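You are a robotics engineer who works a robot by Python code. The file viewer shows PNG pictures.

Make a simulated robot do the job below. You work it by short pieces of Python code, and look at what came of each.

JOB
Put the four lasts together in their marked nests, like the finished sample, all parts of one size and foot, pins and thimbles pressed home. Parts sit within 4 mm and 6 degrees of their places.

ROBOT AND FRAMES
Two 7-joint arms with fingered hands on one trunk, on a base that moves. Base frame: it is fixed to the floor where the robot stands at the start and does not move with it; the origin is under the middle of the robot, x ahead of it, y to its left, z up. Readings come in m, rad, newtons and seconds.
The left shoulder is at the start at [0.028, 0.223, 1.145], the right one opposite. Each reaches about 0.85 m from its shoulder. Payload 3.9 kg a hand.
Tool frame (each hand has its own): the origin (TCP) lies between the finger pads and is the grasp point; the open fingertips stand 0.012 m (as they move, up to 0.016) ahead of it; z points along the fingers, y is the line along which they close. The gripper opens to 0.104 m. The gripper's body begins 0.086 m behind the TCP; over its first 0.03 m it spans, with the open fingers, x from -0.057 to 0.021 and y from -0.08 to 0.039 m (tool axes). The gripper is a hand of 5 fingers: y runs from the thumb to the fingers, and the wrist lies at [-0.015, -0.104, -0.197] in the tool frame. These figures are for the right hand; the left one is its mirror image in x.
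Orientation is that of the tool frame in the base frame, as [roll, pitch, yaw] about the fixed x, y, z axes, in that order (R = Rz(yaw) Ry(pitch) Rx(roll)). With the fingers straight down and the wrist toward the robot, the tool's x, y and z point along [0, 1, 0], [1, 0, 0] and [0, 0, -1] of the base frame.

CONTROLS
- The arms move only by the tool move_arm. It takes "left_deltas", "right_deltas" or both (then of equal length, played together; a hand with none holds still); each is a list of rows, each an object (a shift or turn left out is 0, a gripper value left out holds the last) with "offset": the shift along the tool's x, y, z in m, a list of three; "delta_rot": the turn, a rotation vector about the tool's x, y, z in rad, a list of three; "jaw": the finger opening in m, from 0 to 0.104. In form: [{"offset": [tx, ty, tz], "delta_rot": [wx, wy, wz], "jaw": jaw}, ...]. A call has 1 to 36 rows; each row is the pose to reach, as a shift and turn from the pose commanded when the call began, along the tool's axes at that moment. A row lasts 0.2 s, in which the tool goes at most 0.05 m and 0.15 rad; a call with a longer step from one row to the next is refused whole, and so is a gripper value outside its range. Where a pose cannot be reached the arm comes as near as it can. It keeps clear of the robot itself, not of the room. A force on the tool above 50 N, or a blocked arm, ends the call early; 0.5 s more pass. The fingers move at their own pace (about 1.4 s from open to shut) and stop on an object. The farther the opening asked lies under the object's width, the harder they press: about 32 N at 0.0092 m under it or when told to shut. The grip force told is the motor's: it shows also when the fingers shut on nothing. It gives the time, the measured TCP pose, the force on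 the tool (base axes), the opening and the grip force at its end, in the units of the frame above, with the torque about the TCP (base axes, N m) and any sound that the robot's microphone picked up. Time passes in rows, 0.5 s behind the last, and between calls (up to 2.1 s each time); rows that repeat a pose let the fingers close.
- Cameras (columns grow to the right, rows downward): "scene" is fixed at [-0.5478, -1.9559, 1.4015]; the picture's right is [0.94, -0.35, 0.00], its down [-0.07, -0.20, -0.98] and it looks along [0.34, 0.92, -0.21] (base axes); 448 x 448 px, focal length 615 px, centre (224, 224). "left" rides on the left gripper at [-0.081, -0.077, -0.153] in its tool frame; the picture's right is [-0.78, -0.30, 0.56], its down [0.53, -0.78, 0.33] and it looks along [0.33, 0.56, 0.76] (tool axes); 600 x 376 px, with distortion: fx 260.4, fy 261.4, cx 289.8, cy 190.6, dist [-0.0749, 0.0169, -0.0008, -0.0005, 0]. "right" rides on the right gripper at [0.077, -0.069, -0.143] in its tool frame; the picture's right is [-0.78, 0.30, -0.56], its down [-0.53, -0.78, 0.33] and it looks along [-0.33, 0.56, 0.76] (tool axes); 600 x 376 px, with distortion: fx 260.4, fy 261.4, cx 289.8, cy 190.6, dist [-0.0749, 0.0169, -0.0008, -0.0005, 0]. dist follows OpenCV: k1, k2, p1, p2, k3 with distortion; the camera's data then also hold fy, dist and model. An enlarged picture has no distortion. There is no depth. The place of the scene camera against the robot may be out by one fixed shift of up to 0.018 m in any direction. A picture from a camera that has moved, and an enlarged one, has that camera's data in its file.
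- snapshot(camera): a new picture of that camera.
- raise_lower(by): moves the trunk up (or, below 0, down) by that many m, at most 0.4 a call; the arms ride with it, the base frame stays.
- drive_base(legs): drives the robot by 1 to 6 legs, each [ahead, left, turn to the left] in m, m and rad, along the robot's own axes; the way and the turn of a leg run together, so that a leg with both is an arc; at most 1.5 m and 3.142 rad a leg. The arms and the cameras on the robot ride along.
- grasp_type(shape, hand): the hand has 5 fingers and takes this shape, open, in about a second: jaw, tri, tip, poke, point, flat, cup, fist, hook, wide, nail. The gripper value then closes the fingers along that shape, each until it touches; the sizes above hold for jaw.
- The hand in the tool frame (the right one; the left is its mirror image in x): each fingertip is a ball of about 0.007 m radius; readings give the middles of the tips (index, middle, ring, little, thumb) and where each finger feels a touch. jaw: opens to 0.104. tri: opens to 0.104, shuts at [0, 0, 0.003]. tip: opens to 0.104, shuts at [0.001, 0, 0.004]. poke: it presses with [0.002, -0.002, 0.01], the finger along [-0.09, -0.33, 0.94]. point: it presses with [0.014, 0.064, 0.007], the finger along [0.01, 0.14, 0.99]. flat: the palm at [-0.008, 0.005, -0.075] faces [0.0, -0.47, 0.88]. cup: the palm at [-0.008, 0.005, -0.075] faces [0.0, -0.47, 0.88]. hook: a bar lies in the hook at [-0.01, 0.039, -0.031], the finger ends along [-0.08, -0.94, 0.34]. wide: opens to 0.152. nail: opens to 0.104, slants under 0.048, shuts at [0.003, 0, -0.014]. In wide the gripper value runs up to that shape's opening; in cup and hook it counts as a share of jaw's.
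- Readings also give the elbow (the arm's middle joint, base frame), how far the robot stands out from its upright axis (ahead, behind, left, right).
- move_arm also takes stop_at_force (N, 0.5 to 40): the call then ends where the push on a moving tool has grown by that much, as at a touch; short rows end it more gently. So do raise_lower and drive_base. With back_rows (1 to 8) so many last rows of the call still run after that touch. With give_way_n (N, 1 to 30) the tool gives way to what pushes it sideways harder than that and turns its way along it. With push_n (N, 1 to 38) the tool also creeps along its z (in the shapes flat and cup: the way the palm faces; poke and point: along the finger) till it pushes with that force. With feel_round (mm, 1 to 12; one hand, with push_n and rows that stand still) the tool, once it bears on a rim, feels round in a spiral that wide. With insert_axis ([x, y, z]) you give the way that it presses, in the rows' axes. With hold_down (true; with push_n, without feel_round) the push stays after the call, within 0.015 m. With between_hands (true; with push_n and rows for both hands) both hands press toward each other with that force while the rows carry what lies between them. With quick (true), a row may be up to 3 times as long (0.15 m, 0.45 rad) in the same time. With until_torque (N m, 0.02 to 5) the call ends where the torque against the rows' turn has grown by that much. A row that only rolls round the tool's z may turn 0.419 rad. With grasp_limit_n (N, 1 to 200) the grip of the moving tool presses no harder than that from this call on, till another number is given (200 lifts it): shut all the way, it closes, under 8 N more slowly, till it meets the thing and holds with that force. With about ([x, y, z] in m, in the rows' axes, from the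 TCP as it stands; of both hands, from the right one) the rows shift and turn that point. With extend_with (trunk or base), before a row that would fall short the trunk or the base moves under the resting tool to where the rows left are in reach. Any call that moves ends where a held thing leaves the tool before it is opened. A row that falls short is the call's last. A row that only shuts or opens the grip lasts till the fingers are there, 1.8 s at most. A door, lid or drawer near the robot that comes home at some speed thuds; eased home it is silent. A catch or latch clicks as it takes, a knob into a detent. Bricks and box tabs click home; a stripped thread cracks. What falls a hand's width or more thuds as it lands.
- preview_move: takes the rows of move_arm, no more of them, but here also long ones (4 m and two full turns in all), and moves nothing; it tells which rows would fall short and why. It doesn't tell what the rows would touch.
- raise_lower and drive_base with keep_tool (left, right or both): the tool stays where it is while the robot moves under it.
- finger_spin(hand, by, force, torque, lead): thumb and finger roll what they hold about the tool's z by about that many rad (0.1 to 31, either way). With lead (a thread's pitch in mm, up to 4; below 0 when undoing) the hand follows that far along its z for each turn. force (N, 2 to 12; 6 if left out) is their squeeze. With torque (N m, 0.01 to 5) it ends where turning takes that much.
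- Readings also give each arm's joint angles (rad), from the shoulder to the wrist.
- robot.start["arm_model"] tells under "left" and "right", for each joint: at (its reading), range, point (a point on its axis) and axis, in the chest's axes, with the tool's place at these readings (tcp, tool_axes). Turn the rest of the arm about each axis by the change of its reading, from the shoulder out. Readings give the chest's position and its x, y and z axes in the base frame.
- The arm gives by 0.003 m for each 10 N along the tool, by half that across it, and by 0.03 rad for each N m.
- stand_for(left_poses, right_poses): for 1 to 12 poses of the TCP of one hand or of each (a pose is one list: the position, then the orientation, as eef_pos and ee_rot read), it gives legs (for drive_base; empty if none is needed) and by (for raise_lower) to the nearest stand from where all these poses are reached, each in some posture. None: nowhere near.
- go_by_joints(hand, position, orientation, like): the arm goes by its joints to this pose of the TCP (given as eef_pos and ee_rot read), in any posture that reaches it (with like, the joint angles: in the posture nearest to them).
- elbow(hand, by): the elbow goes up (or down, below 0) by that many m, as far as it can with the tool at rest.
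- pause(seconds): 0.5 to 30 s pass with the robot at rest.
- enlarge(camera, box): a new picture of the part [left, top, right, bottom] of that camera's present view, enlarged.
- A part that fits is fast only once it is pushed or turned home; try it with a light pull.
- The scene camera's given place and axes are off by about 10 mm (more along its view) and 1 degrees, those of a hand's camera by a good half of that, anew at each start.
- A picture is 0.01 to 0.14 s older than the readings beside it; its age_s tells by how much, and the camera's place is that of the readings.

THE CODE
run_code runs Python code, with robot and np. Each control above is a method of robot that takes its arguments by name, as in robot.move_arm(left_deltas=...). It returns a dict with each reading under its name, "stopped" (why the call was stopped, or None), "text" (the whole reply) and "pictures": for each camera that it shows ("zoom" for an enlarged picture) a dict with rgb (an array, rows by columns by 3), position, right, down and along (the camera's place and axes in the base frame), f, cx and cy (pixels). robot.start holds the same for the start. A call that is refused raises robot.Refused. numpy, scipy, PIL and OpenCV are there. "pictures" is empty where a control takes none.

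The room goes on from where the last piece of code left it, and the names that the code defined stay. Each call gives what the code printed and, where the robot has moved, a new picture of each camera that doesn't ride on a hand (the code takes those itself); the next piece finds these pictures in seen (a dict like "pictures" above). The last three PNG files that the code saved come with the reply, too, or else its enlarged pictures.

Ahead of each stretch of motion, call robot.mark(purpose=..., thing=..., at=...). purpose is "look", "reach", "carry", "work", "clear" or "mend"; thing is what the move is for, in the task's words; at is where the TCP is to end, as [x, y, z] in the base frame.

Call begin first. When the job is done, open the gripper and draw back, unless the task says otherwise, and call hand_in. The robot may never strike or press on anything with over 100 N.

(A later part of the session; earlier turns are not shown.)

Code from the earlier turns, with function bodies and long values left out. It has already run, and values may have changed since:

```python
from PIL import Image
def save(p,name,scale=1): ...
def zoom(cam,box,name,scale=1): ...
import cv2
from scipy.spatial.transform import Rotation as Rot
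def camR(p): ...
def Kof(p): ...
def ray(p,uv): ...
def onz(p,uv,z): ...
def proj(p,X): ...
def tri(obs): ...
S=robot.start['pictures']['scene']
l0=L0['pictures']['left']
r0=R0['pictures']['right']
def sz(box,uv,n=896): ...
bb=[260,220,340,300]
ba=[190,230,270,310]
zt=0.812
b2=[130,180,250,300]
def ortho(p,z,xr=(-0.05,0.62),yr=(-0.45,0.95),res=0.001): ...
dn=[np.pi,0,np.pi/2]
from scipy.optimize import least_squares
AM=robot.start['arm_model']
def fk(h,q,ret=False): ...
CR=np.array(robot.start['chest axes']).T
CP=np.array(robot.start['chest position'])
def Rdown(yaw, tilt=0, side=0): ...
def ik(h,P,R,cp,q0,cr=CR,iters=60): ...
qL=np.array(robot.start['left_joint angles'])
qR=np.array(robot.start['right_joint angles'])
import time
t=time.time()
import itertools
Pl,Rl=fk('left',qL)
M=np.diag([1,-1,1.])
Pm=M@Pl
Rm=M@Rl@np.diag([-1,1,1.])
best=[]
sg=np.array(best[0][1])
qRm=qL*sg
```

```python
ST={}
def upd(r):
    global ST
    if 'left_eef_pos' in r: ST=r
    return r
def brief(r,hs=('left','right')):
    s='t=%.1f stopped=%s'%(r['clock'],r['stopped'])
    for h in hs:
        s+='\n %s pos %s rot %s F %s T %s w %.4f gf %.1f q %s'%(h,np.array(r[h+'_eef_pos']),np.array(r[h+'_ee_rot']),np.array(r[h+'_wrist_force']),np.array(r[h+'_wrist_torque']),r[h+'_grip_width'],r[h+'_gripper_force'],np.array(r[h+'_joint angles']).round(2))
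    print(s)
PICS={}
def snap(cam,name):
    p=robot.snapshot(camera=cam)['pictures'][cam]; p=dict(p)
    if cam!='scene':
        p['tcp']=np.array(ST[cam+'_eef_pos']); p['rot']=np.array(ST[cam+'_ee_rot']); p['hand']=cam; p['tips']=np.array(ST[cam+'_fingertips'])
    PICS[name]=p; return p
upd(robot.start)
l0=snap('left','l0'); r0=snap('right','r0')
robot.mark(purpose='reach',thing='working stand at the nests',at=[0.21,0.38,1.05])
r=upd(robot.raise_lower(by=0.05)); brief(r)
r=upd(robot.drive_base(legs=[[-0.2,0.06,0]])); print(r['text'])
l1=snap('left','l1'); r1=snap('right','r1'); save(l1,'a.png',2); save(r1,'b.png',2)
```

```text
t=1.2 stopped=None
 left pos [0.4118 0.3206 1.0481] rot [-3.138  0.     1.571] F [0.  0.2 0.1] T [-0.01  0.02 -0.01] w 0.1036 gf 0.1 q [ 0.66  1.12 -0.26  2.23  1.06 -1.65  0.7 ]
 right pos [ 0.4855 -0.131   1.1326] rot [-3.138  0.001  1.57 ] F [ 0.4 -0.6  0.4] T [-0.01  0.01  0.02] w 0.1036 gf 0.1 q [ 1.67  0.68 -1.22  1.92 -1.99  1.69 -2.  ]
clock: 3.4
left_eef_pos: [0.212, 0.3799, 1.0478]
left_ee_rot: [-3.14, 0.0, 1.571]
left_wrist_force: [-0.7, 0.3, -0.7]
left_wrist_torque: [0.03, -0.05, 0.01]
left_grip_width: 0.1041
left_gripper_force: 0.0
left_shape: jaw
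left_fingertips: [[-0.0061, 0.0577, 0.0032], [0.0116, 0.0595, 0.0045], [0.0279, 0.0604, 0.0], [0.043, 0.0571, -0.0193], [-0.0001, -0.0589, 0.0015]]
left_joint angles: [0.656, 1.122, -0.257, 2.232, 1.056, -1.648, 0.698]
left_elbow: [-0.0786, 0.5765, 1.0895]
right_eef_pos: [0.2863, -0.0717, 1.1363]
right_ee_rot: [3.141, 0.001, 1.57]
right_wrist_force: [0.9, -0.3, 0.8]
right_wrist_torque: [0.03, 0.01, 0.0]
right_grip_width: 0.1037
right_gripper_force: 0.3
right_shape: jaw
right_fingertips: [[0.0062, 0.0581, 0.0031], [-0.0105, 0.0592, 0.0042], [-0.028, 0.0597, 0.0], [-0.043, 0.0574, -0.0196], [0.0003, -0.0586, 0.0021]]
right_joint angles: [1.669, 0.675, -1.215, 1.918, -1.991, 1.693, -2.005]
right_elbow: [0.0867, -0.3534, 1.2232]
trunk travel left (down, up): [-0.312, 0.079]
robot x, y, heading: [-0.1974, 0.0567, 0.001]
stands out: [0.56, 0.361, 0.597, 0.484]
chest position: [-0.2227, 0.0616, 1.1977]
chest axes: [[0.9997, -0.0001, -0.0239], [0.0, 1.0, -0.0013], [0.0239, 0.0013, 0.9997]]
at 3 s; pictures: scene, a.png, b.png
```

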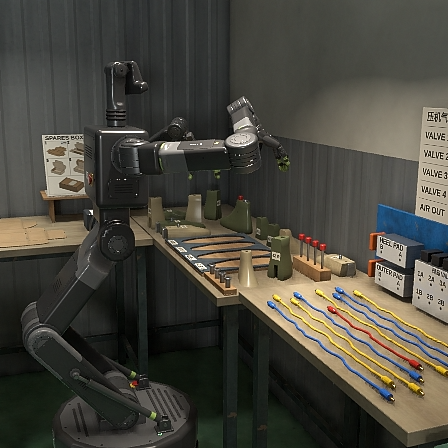

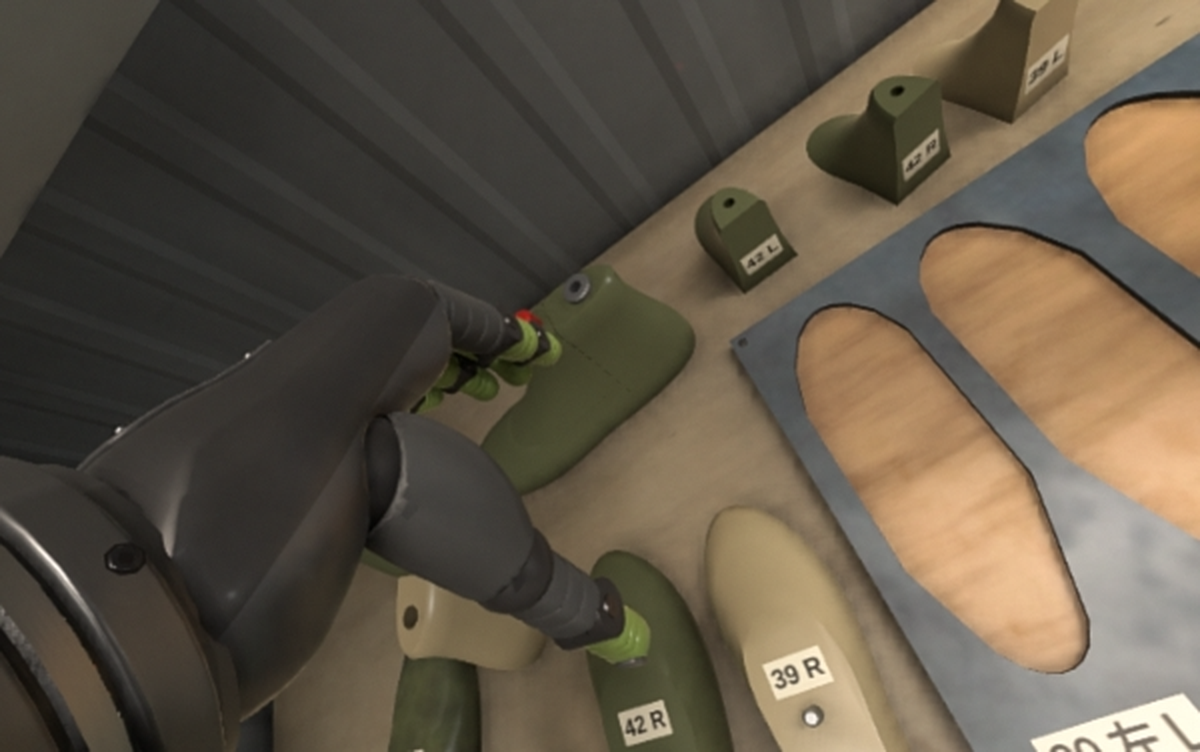

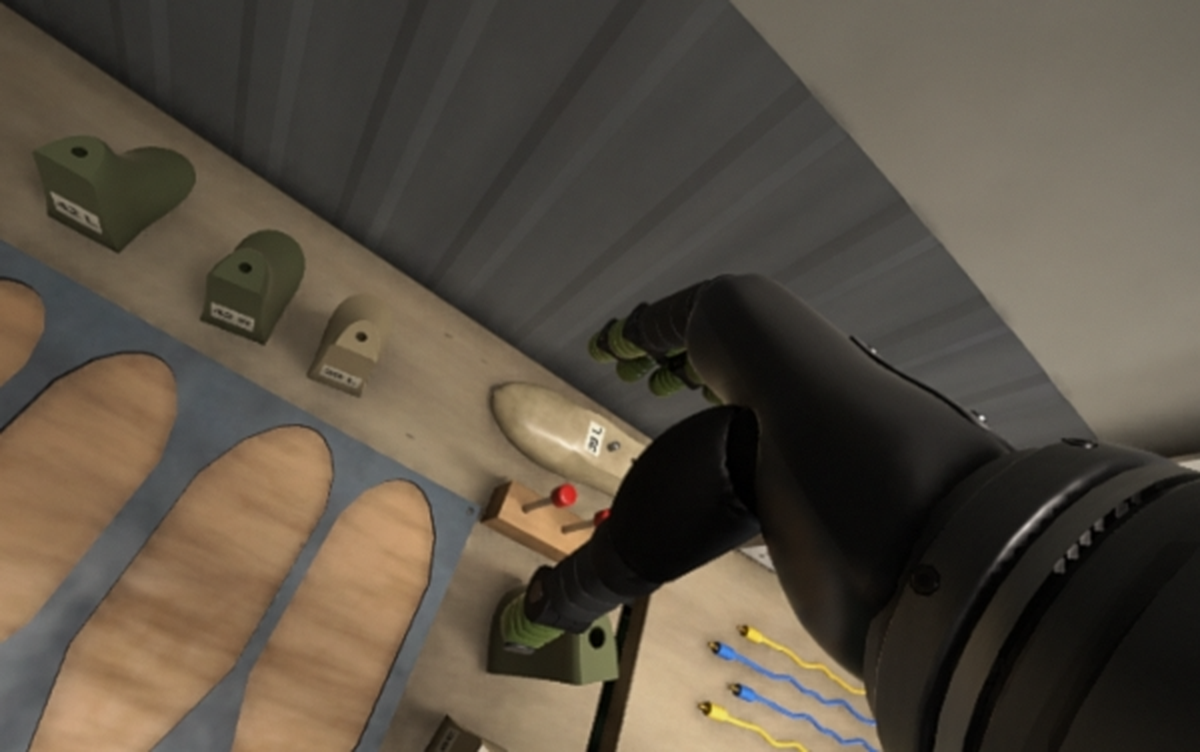

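```python
S1=snap('scene','S1')
a=zoom('scene',[140,180,225,265],'za.png',2)
b=zoom('scene',[155,215,230,290],'zb.png',2)
A=ortho(l1,zt+0.005);B=ortho(r1,zt+0.005)
A[:,800:]=B[:,800:]
Image.fromarray(A).save('o1.png')
```

```text
at 3 s; pictures: za.png, zb.png, o1.png
```

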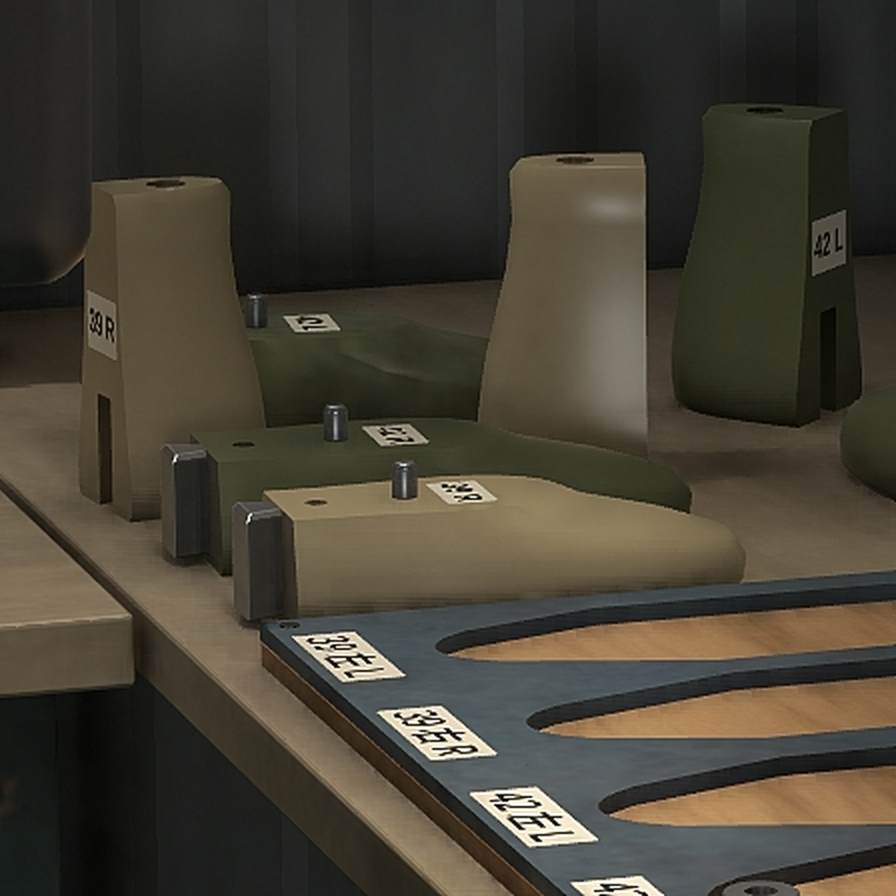

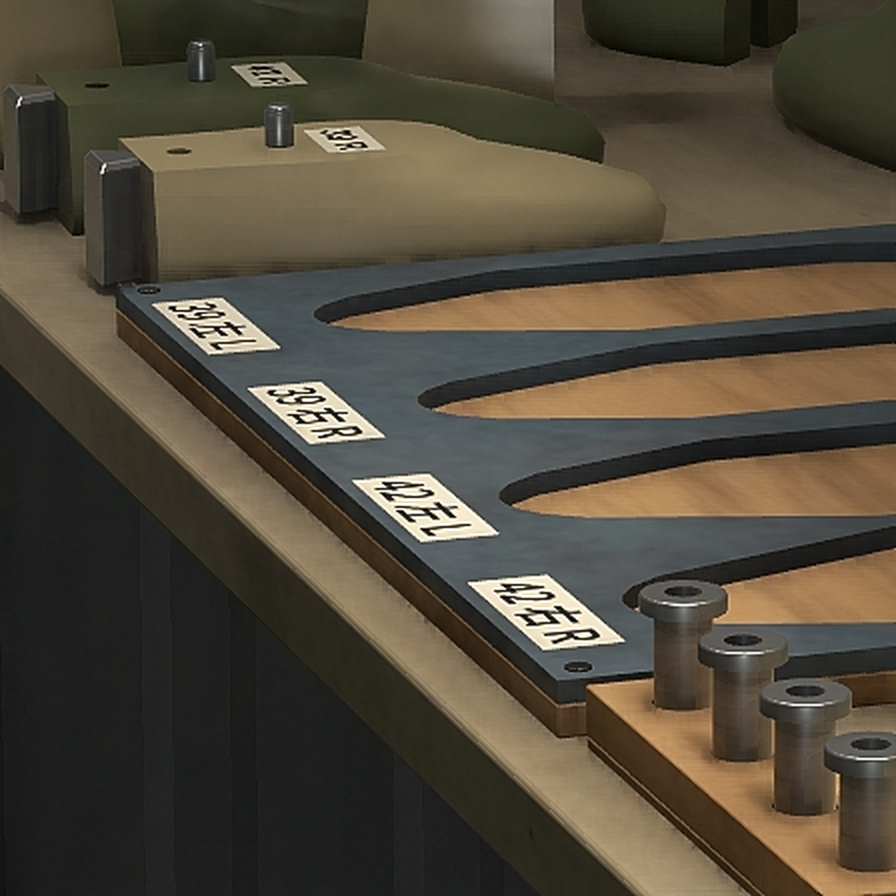

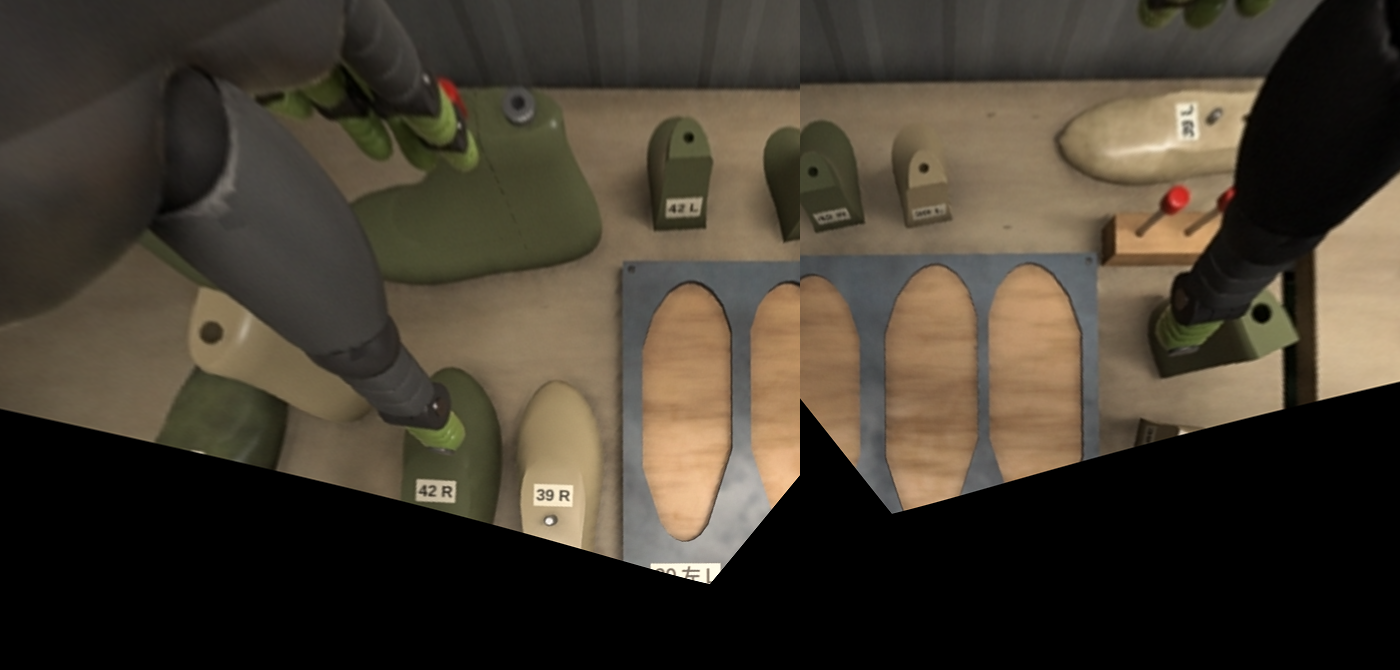

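```python
def hires(cam,name,mag=3,region=None):
    base=snap(cam,name+'_raw')
    W,H=(600,376) if cam!='scene' else (448,448)
    if region is None: region=[0,0,W,H]
    tw,th=W/mag,H/mag
    nx=max(1,int(np.ceil((region[2]-region[0]-tw)/(tw*0.9)-1e-6))+1); ny=max(1,int(np.ceil((region[3]-region[1]-th)/(th*0.85)-1e-6))+1)
    tiles=[]
    for y0 in (np.linspace(region[1],region[3]-th,ny) if ny>1 else [min(max(0,(region[1]+region[3]-th)/2),H-th)]):
        for x0 in (np.linspace(region[0],region[2]-tw,nx) if nx>1 else [min(max(0,(region[0]+region[2]-tw)/2),W-tw)]):
            box=[int(round(x0)),int(round(y0)),int(round(x0+tw)),int(round(y0+th))]
            tiles.append(robot.enlarge(camera=cam,box=box)['pictures']['zoom'])
    f=base['f']*mag
    lo=np.min([[-t['cx']/t['f'],-t['cy']/t['f']] for t in tiles],0); hi=np.max([[(t['rgb'].shape[1]-t['cx'])/t['f'],(t['rgb'].shape[0]-t['cy'])/t['f']] for t in tiles],0)
    w,h=np.ceil((hi-lo)*f).astype(int); cx,cy=-lo*f
    acc=np.zeros((h,w,3),np.float32); wt=np.zeros((h,w),np.float32)
    for t in tiles:
        s=f/t['f']; Mx=np.array([[s,0,cx-s*t['cx']+0.5*(s-1)],[0,s,cy-s*t['cy']+0.5*(s-1)]])
        hh,ww=t['rgb'].shape[:2]
        m=np.minimum.outer(np.minimum(np.arange(hh),np.arange(hh)[::-1]),np.minimum(np.arange(ww),np.arange(ww)[::-1])).astype(np.float32); m=np.clip(m-1,0,20)
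        m=cv2.warpAffine(m,Mx,(w,h)); acc+=cv2.warpAffine(t['rgb'].astype(np.float32),Mx,(w,h),flags=cv2.INTER_CUBIC,borderMode=cv2.BORDER_REPLICATE)*m[...,None]; wt+=m
    p={k:base[k] for k in base if k in('position','right','down','along','tcp','rot','hand','tips')}
    p.update(rgb=np.clip(acc/np.maximum(wt,1e-6)[...,None],0,255).astype(np.uint8),f=f,cx=cx-0.5,cy=cy-0.5,tiles=[(t['f'],t['cx'],t['cy'],t['rgb'].shape) for t in tiles])
    if cam=='scene': p['hand']='scene'
    PICS[name]=p; return p
t=time.time(); L1=hires('left','L1'); print(time.time()-t,L1['rgb'].shape,L1['tiles'][:5])
R1=hires('right','R1'); S1=hires('scene','S1',6,[140,175,365,310]); print(time.time()-t,S1['tiles'][:3])
save(L1,'a.png');save(R1,'b.png');save(S1,'c.png')
```

```text
13.274487972259521 (1233, 1966, 3) [(697.9, 843.7, 552.8, (377, 600, 3)), (725.5, 468.4, 559.7, (377, 600, 3)), (717.8, 71.6, 557.5, (377, 600, 3)), (690.3, -297.7, 550.0, (377, 600, 3)), (701.6, 844.0, 315.4, (377, 600, 3))]
32.03473234176636 [(3676.2, 501.8, 292.7, (448, 448, 3)), (3676.2, 203.1, 292.7, (448, 448, 3)), (3676.2, -95.6, 292.7, (448, 448, 3))]
at 3 s; pictures: a.png, b.png, c.png
```

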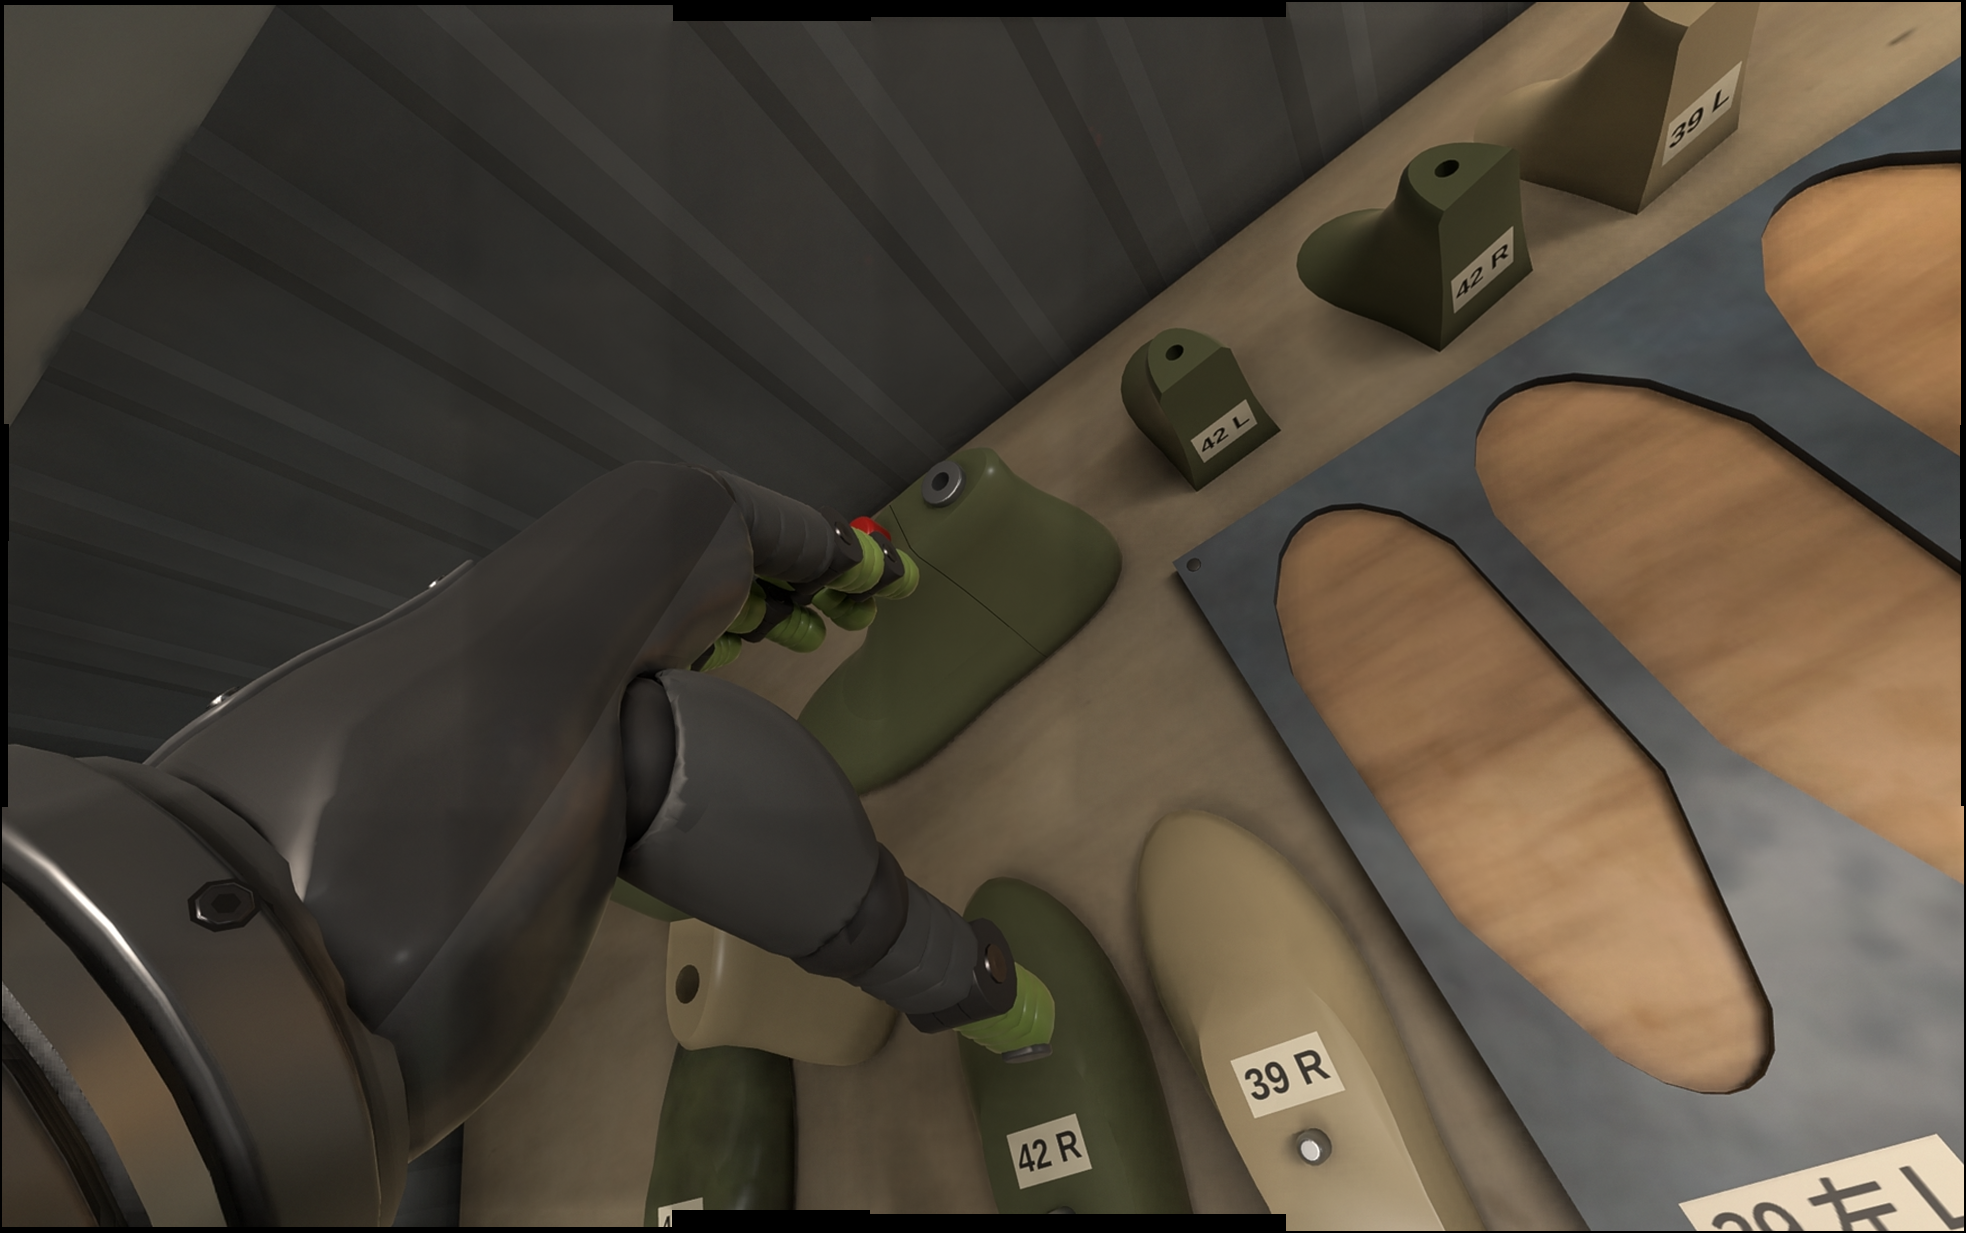

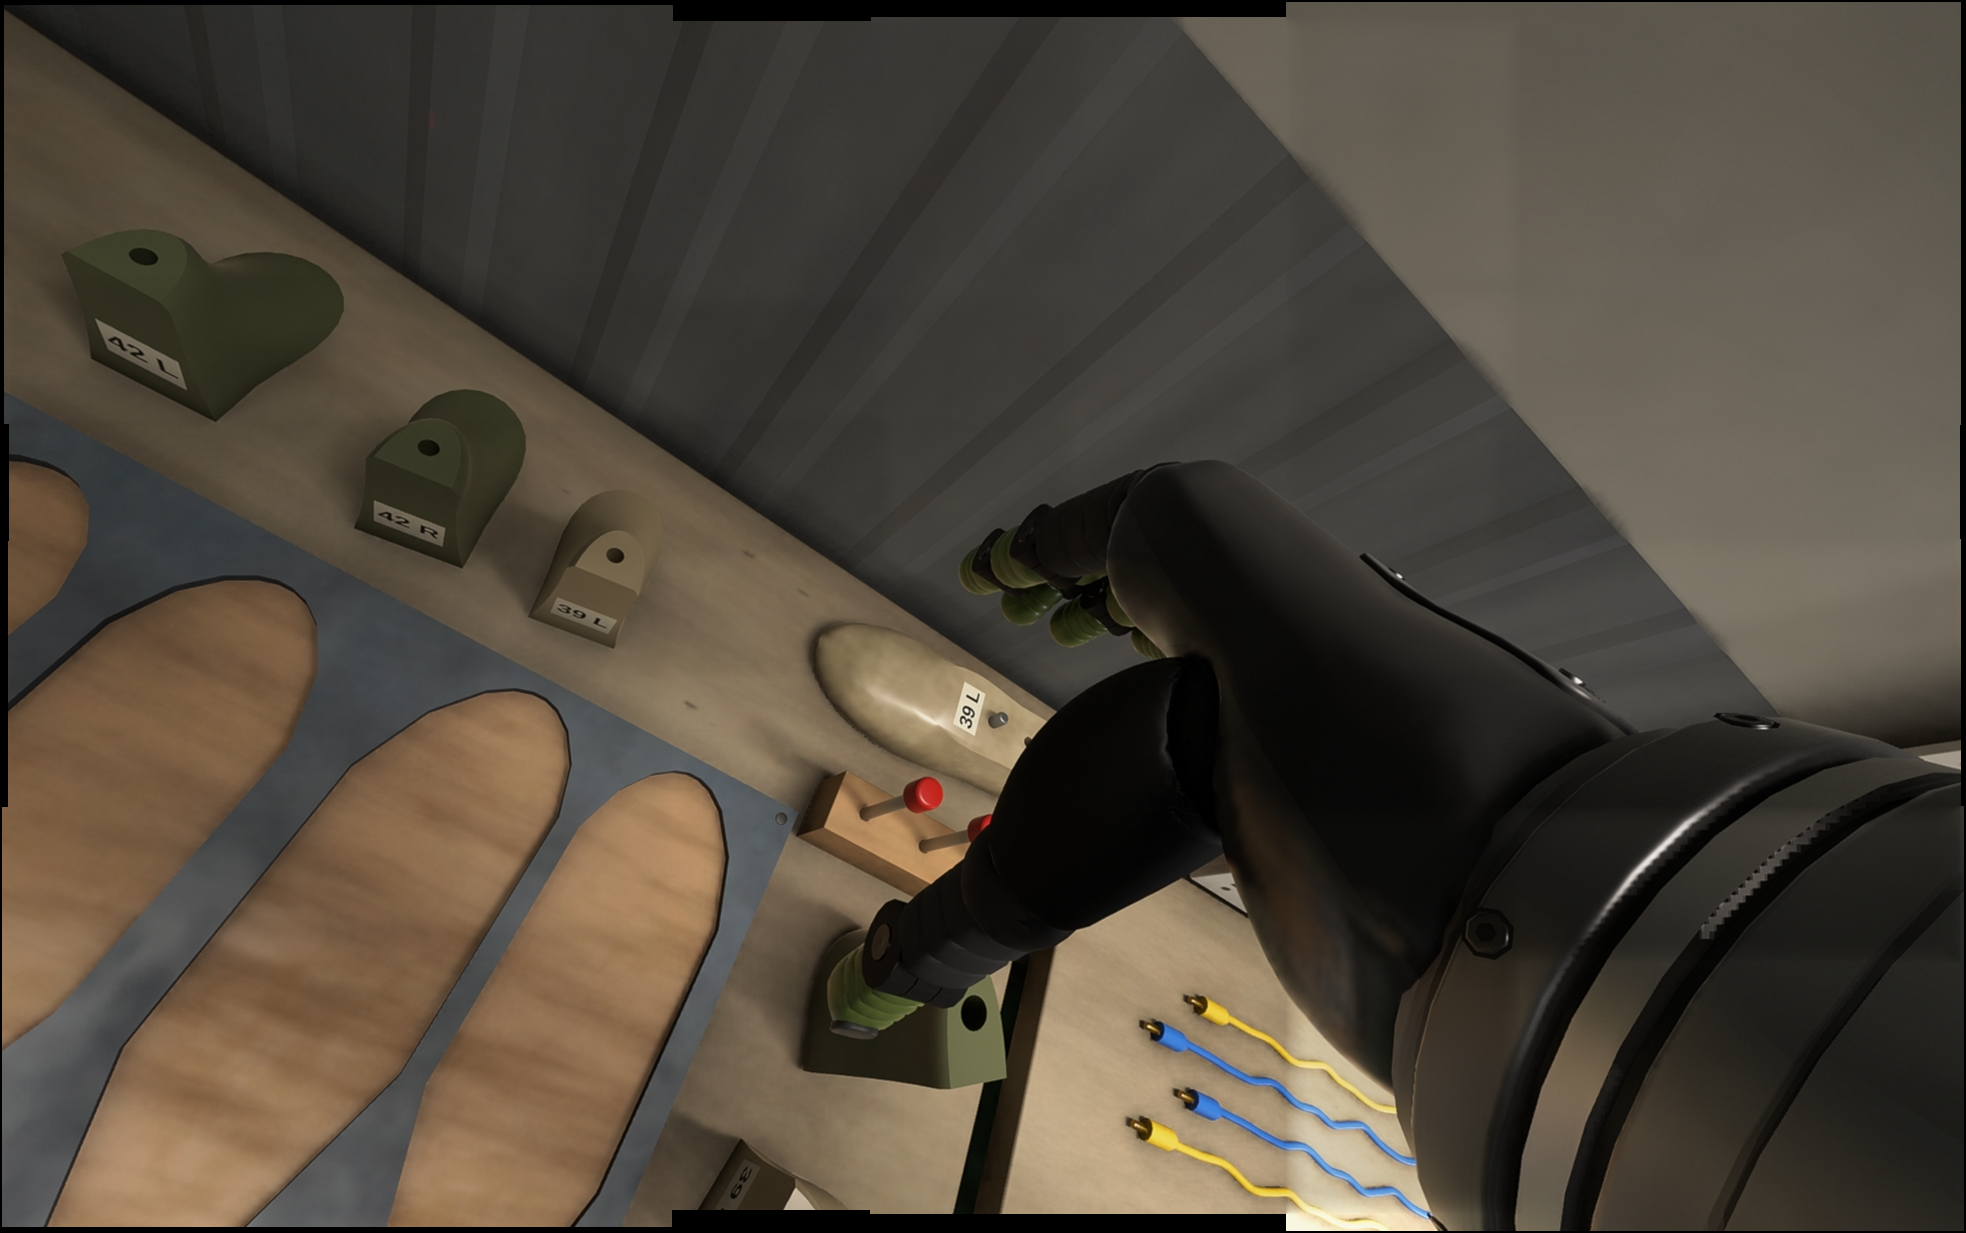

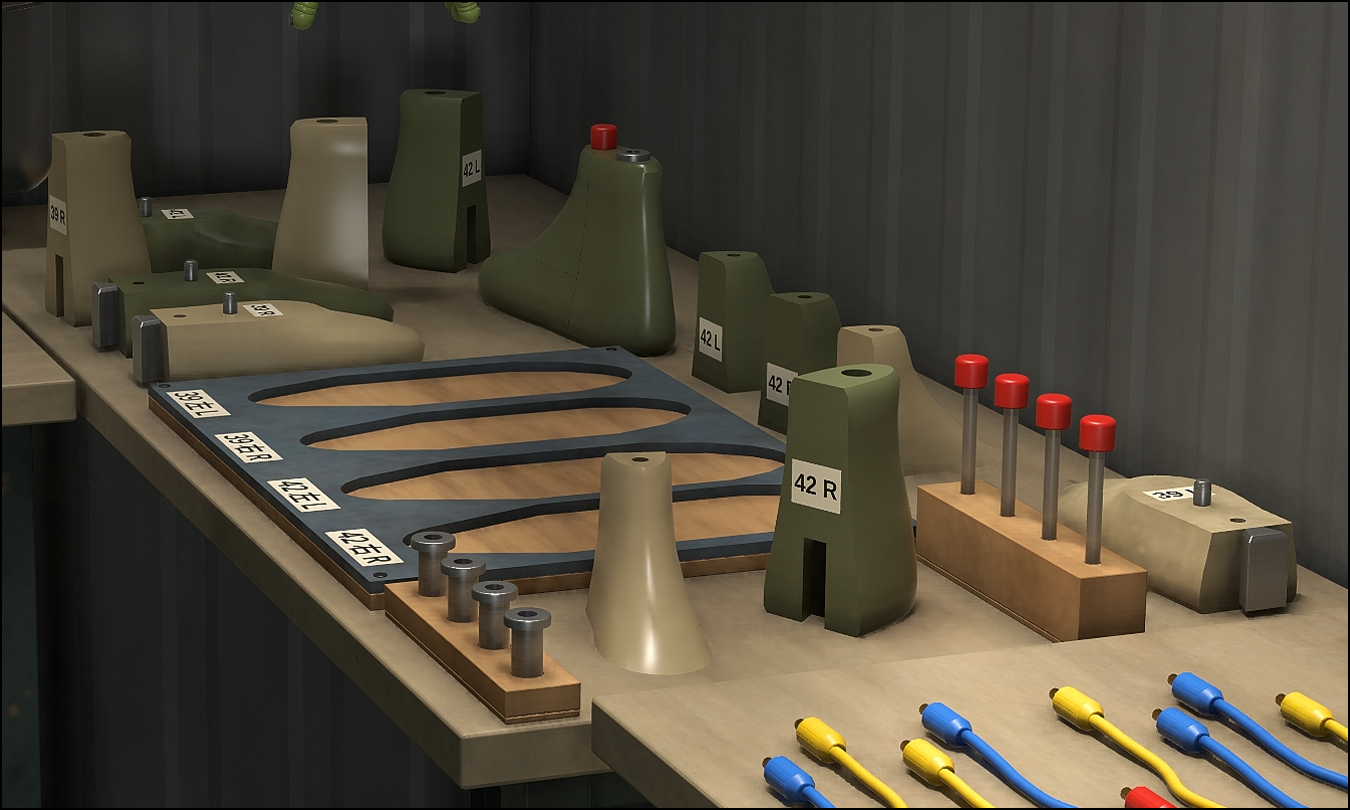

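```python
def gray(p): 
    if 'gray' not in p: p['gray']=cv2.cvtColor(p['rgb'],cv2.COLOR_RGB2GRAY).astype(np.float32)
    return p['gray']
def patch(p,uv,r,k=4,g=None):
    g=gray(p) if g is None else g
    Mx=np.array([[1/k,0,uv[0]-r],[0,1/k,uv[1]-r]]); n=int(2*r*k)+1
    return cv2.warpAffine(g,Mx,(n,n),flags=cv2.INTER_CUBIC|cv2.WARP_INVERSE_MAP,borderMode=cv2.BORDER_REPLICATE)
def blob(p,uv,r,dark=True,frac=0.5,ret=False):
    k=4; R=r*1.6+2; g=patch(p,uv,R,k); g=cv2.GaussianBlur(g,(0,0),1.5)
    if not dark: g=255-g
    c=int(R*k); cen=g[c-k:c+k+1,c-k:c+k+1].mean()
    yy,xx=np.mgrid[:g.shape[0],:g.shape[1]]; d=np.hypot(xx-c,yy-c)/k
    out=np.percentile(g[(d<R)&(d>r*1.1)],60); m=(g<cen+(out-cen)*frac).astype(np.uint8)
    n,lab=cv2.connectedComponents(m); m=(lab==lab[c,c]).astype(np.uint8)
    cs=max(cv2.findContours(m,cv2.RETR_EXTERNAL,cv2.CHAIN_APPROX_NONE)[0],key=len)[:,0].astype(np.float32)
    e=cv2.fitEllipse(cs); res=np.array(e[0])/k+np.array(uv)-R
    if ret: return res,cs/k+np.array(uv)-R,np.array(e[1])/k
    if np.linalg.norm(res-uv)>max(3,0.4*r) or max(e[1])/k>2.8*r: print('blob?',uv,res,np.array(e[1])/k); return np.array(uv,float)
    return res
def edgeline(p,a,b,w=3.0,sign=0,n=24,g=None,m=0.12):
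    a=np.array(a,float);b=np.array(b,float);t=(b-a)/np.linalg.norm(b-a);nn=np.array([-t[1],t[0]])
    ss=np.linspace(m,1-m,n); o=np.arange(-w-1,w+1.01,0.25)
    P=a+ss[:,None,None]*(b-a)+o[None,:,None]*nn
    v=cv2.remap(gray(p) if g is None else g,P[...,0].astype(np.float32),P[...,1].astype(np.float32),cv2.INTER_CUBIC)
    v=cv2.GaussianBlur(v,(0,0),sigmaX=2,sigmaY=1); d=np.gradient(v,axis=1); d=np.abs(d) if sign==0 else d*sign
    d[:,:4]=0;d[:,-4:]=0; i=np.clip(d.argmax(1),1,len(o)-2); k=np.arange(n)
    den=d[k,i-1]-2*d[k,i]+d[k,i+1]; off=o[i]+0.25*0.5*(d[k,i-1]-d[k,i+1])/np.where(np.abs(den)<1e-9,-1,den)
    c=least_squares(lambda c:c[0]+c[1]*ss-off,[np.median(off),0],loss='cauchy',f_scale=0.3).x
    return a+c[0]*nn,b+(c[0]+c[1])*nn
def inter(l1,l2):
    h=lambda l:np.cross([*l[0],1],[*l[1],1]); x=np.cross(h(l1),h(l2)); return x[:2]/x[2]
def quad(p,cs,w=2.5):
    cs=np.array(cs,float); ar=sum(np.cross(cs[i],cs[(i+1)%4]) for i in range(4))
    for it in range(2):
        ls=[edgeline(p,cs[i],cs[(i+1)%4],w if it==0 else 1.5,sign=np.sign(ar)) for i in range(4)]
        cs=np.array([inter(ls[i-1],ls[i]) for i in range(4)])
    return cs
OBS={}
def ob(view,name,uv,s=1.0): OBS[(view,name)]=(np.array(uv,float),s)
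def obb(view,name,uv,r,dark=True,s=0.5): ob(view,name,blob(PICS[view],uv,r,dark),s)
def obq(view,name,cs,s=0.5):
    c=quad(PICS[view],cs); d=np.abs(c-np.array(cs)).max()
    if d>4: print('quad?',view,name,d)
    for k,u in zip(['TL','TR','BR','BL'],c): ob(view,name+k,u,s)
v='L1'
ob(v,'boltFL',(1193.5,565));obb(v,'B42L.h',(1174.5,352.5),9);obb(v,'B42R.h',(1447,168.5),11)
for n,u in [('B42L.bl',(1197,490)),('B42L.br',(1280,430)),('B42R.bl',(1440,351)),('B42R.br',(1532,270)),('B39L.bl',(1637,214)),('B39L.br',(1738,128)),('smp.th',(940,481)),('F39R.st',(1310,1150)),('N39L.TL',(1679,1203)),('N39L.TR',(1937,1135)),('knot',(1901,38)),('cornerFL',(1172,563))]: ob(v,n,u,1.5)
obb(v,'H39L.h',(687,984),17)
obq(v,'B42L.',[(1191,438),(1246,400),(1257,423),(1203,461)]);obq(v,'B42R.',[(1452,277),(1513,227),(1513,262),(1455,311)]);obq(v,'B39L.',[(1670,124),(1742,62),(1735,106),(1663,166)])
obq(v,'F39R.',[(1231,1062),(1319,1032),(1344,1090),(1255,1117)]);obq(v,'F42R.',[(1007,1135),(1076,1114),(1091,1168),(1020,1188)])
v='R1'
obb(v,'B42L.h',(143,256.5),13);obb(v,'B42R.h',(428.5,448),10);obb(v,'B39L.h',(615,555),8);obb(v,'H42R.h',(973.5,1012.5),16)
for n,u in [('B42L.bl',(92,358)),('B42L.br',(216,420)),('B42R.bl',(355,528)),('B42R.br',(462,567)),('B39L.bl',(529,616)),('B39L.br',(614,648)),('boltFR',(781,818)),('pin1',(928,793)),('H42R.bl',(804,1070)),('F39L.st',(1002,718)),('knot',(690,706))]: ob(v,n,u,1.5)
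obq(v,'B42L.',[(96,319),(177,361),(187,390),(104,349)]);obq(v,'B42R.',[(374,502),(445,525),(444,546),(373,522)]);obq(v,'B39L.',[(556,598),(617,620),(611,634),(551,612)])
obq(v,'F39L.',[(954,728),(962,682),(985,685),(977,735)])
v='S1'
for n,u,r in [('B42L.h',(734,255),7),('B42R.h',(805,296),7),('B39L.h',(876.5,330),7),('B39R.h',(640.5,459.5),8),('H39R.h',(94,134),11),('H39L.h',(327,120.5),11),('H42L.h',(434,92),11),('H42R.h',(856,373),15),('F39R.h',(180,316),6),('F42R.h',(138,283),6),('F39L.h',(1238,520),8)]: obb(v,n,u,r)
for n,u in [('boltFL',(611,349)),('boltNL',(164,385)),('boltNR',(379,575)),('B42L.br',(727,392)),('B42L.bl',(693,375)),('H42R.bl',(766,611)),('H42R.br',(858,636)),('smp.th',(633,152)),('F39R.st',(230,294)),('F42R.st',(191,261)),('F42L.st',(146,199)),('F39L.st',(1202,481)),('pin1',(971.5,358)),('pin2',(1012,378)),('pin3',(1053.5,398)),('pin4',(1098,419)),('th1',(433,537)),('th2',(463,561)),('th3',(494.5,586)),('th4',(528,613))]: ob(v,n,u,1.5)
obq(v,'B42L.',[(699,316),(722,326),(722,362),(699,351)]);obq(v,'H42R.',[(792,459),(841,470),(841,514),(792,502)]);obq(v,'N39L.',[(168,393),(197,390),(230,414),(200,417)][1:]+[(168,393)])
obq(v,'F39R.',[(264,302),(283,315),(258,316),(242,304)]);obq(v,'F42R.',[(228,271),(244,282),(219,284),(205,272)])
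for n,u in [('boltFL',(392,309.5)),('B42L.h',(387,223.5)),('B42R.h',(526,154)),('B42L.br',(430,239.5)),('B42L.bl',(392.5,261))]: ob('l0',n,np.array(u)+0.0,0.7)
for n,u in [('B39L.h',(42.5,258.5)),('boltFR',(153,366)),('knot',(111.5,308.5))]: ob('r0',n,u,0.7)
for k in ['l0','l1','r0','r1']:
    p=PICS[k]; Rt=Rot.from_euler('xyz',p['rot']).as_matrix(); print(k,Rt.T@(p['position']-p['tcp']),(Rt.T@camR(p)).T.ravel())
```

```text
quad? L1 B39L. 4.761909314842569
quad? R1 F39L. 8.091231641489344
quad? S1 N39L. 5.710040803935385
quad? S1 F39R. 4.6943340610488065
quad? S1 F42R. 4.436514311430017
l0 [-0.0826 -0.0775 -0.1531] [-0.7773 -0.2963  0.555   0.5343 -0.7767  0.3336  0.3322  0.5559  0.762 ]
l1 [-0.081  -0.08   -0.1528] [-0.7769 -0.297   0.5552  0.5348 -0.7766  0.333   0.3322  0.5557  0.7621]
r0 [ 0.078  -0.0682 -0.1428] [-0.7767  0.2955 -0.5562 -0.5348 -0.7759  0.3346 -0.3327  0.5573  0.7607]
r1 [ 0.0782 -0.0696 -0.1406] [-0.7751  0.2978 -0.5571 -0.5363 -0.7765  0.3309 -0.3341  0.5553  0.7617]
at 3 s; pictures: none, as the robot has not moved
```

```python
from scipy.sparse import lil_matrix
CAL={'left':np.zeros(6),'right':np.zeros(6),'scene':np.zeros(6)}; VC={}; PT={}
def handof(v): return PICS[v].get('hand','scene')
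def orth(R):
    u,s,vt=np.linalg.svd(R); return u@vt
def cam(v,cal=None,vc=None):
    p=PICS[v]; c=CAL[handof(v)] if cal is None else cal; w=VC.get(v,np.zeros(6)) if vc is None else vc
    R0=orth(camR(p)); R=R0@Rot.from_rotvec(c[3:]+w[3:]).as_matrix(); q=dict(p)
    q.update(position=np.array(p['position'])+R0@(c[:3]+w[:3]),right=R[:,0],down=R[:,1],along=R[:,2]); return q
PRI=[]  # extra residual functions of the point dict
def BA(verbose=True,sp=0.0004,sr=0.001):
    names=sorted({n for (v,n) in OBS}); names=[n for n in names if len({v if handof(v)!='scene' else 'S' for (v,m) in OBS if m==n})>=2]
    views=sorted({v for (v,n) in OBS if n in names and handof(v)!='scene'}); allv=sorted({v for (v,n) in OBS if n in names})
    X0=np.array([PT[n] if n in PT else tri([(cam(v),OBS[(v,m)][0]) for (v,m) in OBS if m==n])[0] for n in names])
    cs=['left','right','scene']; nv=len(views)
    x0=np.r_[np.concatenate([CAL[c] for c in cs]),np.concatenate([VC.get(v,np.zeros(6)) for v in views]),X0.ravel()]
    per={v:[n for n in names if (v,n) in OBS] for v in allv}
    idx={v:np.array([names.index(n) for n in per[v]]) for v in allv}; UV={v:np.array([OBS[(v,n)][0] for n in per[v]]) for v in allv}; SG={v:np.array([OBS[(v,n)][1] for n in per[v]]) for v in allv}
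    def f(x,parts=False):
        X=x[18+6*nv:].reshape(-1,3); out=[]
        for v in allv:
            c=x[6*cs.index(handof(v)):][:6]; w=x[18+6*views.index(v):][:6] if v in views else np.zeros(6)
            e=(proj(cam(v,c,w),X[idx[v]])-UV[v])/SG[v][:,None]
            out.append(e.ravel() if parts else (e*np.sqrt(2*4*(np.sqrt(1+(e**2).sum(1)/4)-1)/np.maximum((e**2).sum(1),1e-12))[:,None]).ravel())
        if parts: return out
        out.append(x[:12]/np.tile([.004]*3+[.007]*3,2)); out.append(x[12:18]/np.array([.015]*3+[.015]*3)); out.append(x[18:18+6*nv]/np.tile([sp]*3+[sr]*3,nv))
        D=dict(zip(names,X))
        for g in PRI: out.append(np.atleast_1d(g(D)))
        return np.concatenate(out)
    s=least_squares(f,x0,x_scale=0.001,method='lm'); x=s.x
    cov=np.linalg.inv(s.jac.T@s.jac); sd=np.sqrt(np.diag(cov))
    for i,c in enumerate(cs): CAL[c]=x[6*i:6*i+6].copy(); print(c,(CAL[c]*1000).round(1),'sd',(sd[6*i:6*i+6]*1000).round(1))
    for i,v in enumerate(views): VC[v]=x[18+6*i:24+6*i].copy()
    for n,X in zip(names,x[18+6*nv:].reshape(-1,3)): PT[n]=X.copy()
    print('cost',round(s.cost*2,1),'n',len(s.fun)-len(x))
    for v,e in zip(allv,f(x,True)):
        e=e.reshape(-1,2); bad=[(n,(ee*sg).round(1).tolist()) for n,ee,sg in zip(per[v],e,SG[v]) if np.linalg.norm(ee)>2.5]
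        if verbose or bad: print(v,len(e),'rms %.2f'%np.sqrt((e**2).mean()),(VC.get(v,np.zeros(6))*1000).round(1),bad)
BA()
for n in PT: print(n,PT[n],end='; ')
```

```text
left [ 4.5 -2.1  8.6  5.2  0.5 -6.3] sd [3.  3.  2.9 3.6 3.9 3.4]
right [  0.1  -1.5 -10.5   6.4  -3.4   7.9] sd [2.9 2.9 2.9 3.8 4.2 3.5]
scene [  7.8   9.  -33.2  -5.3  -9.8  -1.9] sd [6.5 9.3 7.4 4.  2.7 4.3]
cost 93.9 n 71
L1 35 rms 0.27 [-0.1 -0.3  0.1  0.6 -0.2 -0.3] []
R1 27 rms 0.25 [ 0.  -0.1 -0.1  0.2  0.1  0.2] []
S1 27 rms 1.59 [0. 0. 0. 0. 0. 0.] [('F39R.BL', [4.2, 0.5]), ('F39R.TL', [3.8, 0.2])]
l0 5 rms 0.62 [ 0.1  0.2  0.  -0.5  0.3  0.1] []
r0 3 rms 0.19 [-0.   0.  -0.  -0.1 -0.1 -0. ] []
B39L.BL [0.407  0.0453 0.8052]; B39L.BR [0.4132 0.0117 0.8052]; B39L.TL [0.4071 0.0454 0.8295]; B39L.TR [0.4133 0.0117 0.8295]; B39L.bl [0.4059 0.0545 0.785 ]; B39L.br [0.4148 0.0035 0.7855]; B39L.h [0.4254 0.0312 0.8744]; B42L.BL [0.4127 0.2809 0.8052]; B42L.BR [0.4148 0.2467 0.8051]; B42L.TL [0.4128 0.2809 0.8296]; B42L.TR [0.4149 0.2467 0.8294]; B42L.bl [0.413  0.2922 0.7856]; B42L.br [0.4162 0.2374 0.7856]; B42L.h [0.4304 0.2647 0.8745]; B42R.BL [0.4029 0.1448 0.8051]; B42R.BR [0.4094 0.1112 0.8051]; B42R.TL [0.4031 0.1448 0.8294]; B42R.TR [0.4095 0.1111 0.8295]; B42R.bl [0.4016 0.1541 0.785 ]; B42R.br [0.4121 0.0999 0.7855]; B42R.h [0.4225 0.131  0.8746]; F39L.st [ 0.4934 -0.2498  0.8437]; F39R.BL [0.1228 0.4044 0.8357]; F39R.BR [0.1219 0.3689 0.833 ]; F39R.TL [0.1428 0.4038 0.8356]; F39R.TR [0.1419 0.3682 0.8333]; F39R.st [0.1094 0.3873 0.846 ]; F42R.BL [0.1269 0.5143 0.8336]; F42R.BR [0.1253 0.4782 0.8333]; F42R.TL [0.1471 0.5134 0.8335]; F42R.TR [0.1454 0.4772 0.8333]; H39L.h [0.2469 0.6041 0.9218]; H42R.bl [ 0.2411 -0.2212  0.7866]; H42R.h [ 0.2846 -0.2375  0.9212]; N39L.TL [0.0635 0.2952 0.8047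]; N39L.TR [0.0638 0.2252 0.8046]; boltFL [0.3613 0.3158 0.8027]; boltFR [ 0.3636 -0.1381  0.8034]; knot [ 0.407  -0.0555  0.7845]; pin1 [ 0.3832 -0.1797  0.9075]; smp.th [0.4066 0.3891 0.9255];
at 3 s; pictures: none, as the robot has not moved
```

```python
for k in ['F39R.TL','F39R.BL']: OBS.pop(('S1',k))
def Rof(rot): return Rot.from_euler('xyz',rot).as_matrix()
def crop(p,box,name,scale=1,pts=None,circ=None,lines=None,gamma=1.0,ret=False):
    im=p['rgb'][max(0,box[1]):box[3],max(0,box[0]):box[2]]; x0,y0=max(0,box[0]),max(0,box[1])
    if gamma!=1: im=(255*(im/255.)**gamma).astype(np.uint8)
    im=cv2.resize(im,None,fx=scale,fy=scale,interpolation=cv2.INTER_CUBIC)
    T=lambda u:tuple(int(round(c)) for c in ((np.array(u)-[x0,y0]+0.5)*scale-0.5)*16)
    for u in (pts if pts is not None else []): cv2.circle(im,T(u),24,(255,0,255),-1,cv2.LINE_AA,4)
    for u,r in (circ or []): cv2.circle(im,T(u),int(r*scale*16),(0,255,255),1,cv2.LINE_AA,4)
    for l in (lines or []):
        for a,b in zip(l[:-1],l[1:]): cv2.line(im,T(a),T(b),(0,255,255),1,cv2.LINE_AA,4)
    if ret: return im
    Image.fromarray(im).save(name)
MT={'left':np.array([-0.081,-0.077,-0.153]),'right':np.array([0.077,-0.069,-0.143])}
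MR={h:orth(np.mean([Rof(PICS[k]['rot']).T@camR(PICS[k]) for k in ks],0)) for h,ks in [('left',['l0','l1']),('right',['r0','r1'])]}
def tcp_of(p):
    h=p['hand']; R=orth(camR(p))@MR[h].T; return np.array(p['position'])-R@MT[h],R
ims=[]
for v,box in [('L1',[680,480,1120,1100]),('R1',[760,480,1200,1100])]:
    P,R=tcp_of(PICS[v]); c=cam(v); X=P+PICS[v]['tips']@R.T; uv=proj(c,X); d=(X-c['position'])@c['along']
    ims.append(crop(c,box,None,1.5,circ=[(u,0.007*c['f']/dd) for u,dd in zip(uv,d)],gamma=0.6,ret=True))
Image.fromarray(np.hstack(ims)).save('a.png')
hz=zoom('scene',[215,90,305,180],'b.png',2)
Image.fromarray((255*(np.array(Image.open('b.png'))/255.)**0.6).astype(np.uint8)).save('b.png')
```

```text
at 3 s; pictures: a.png, b.png
```

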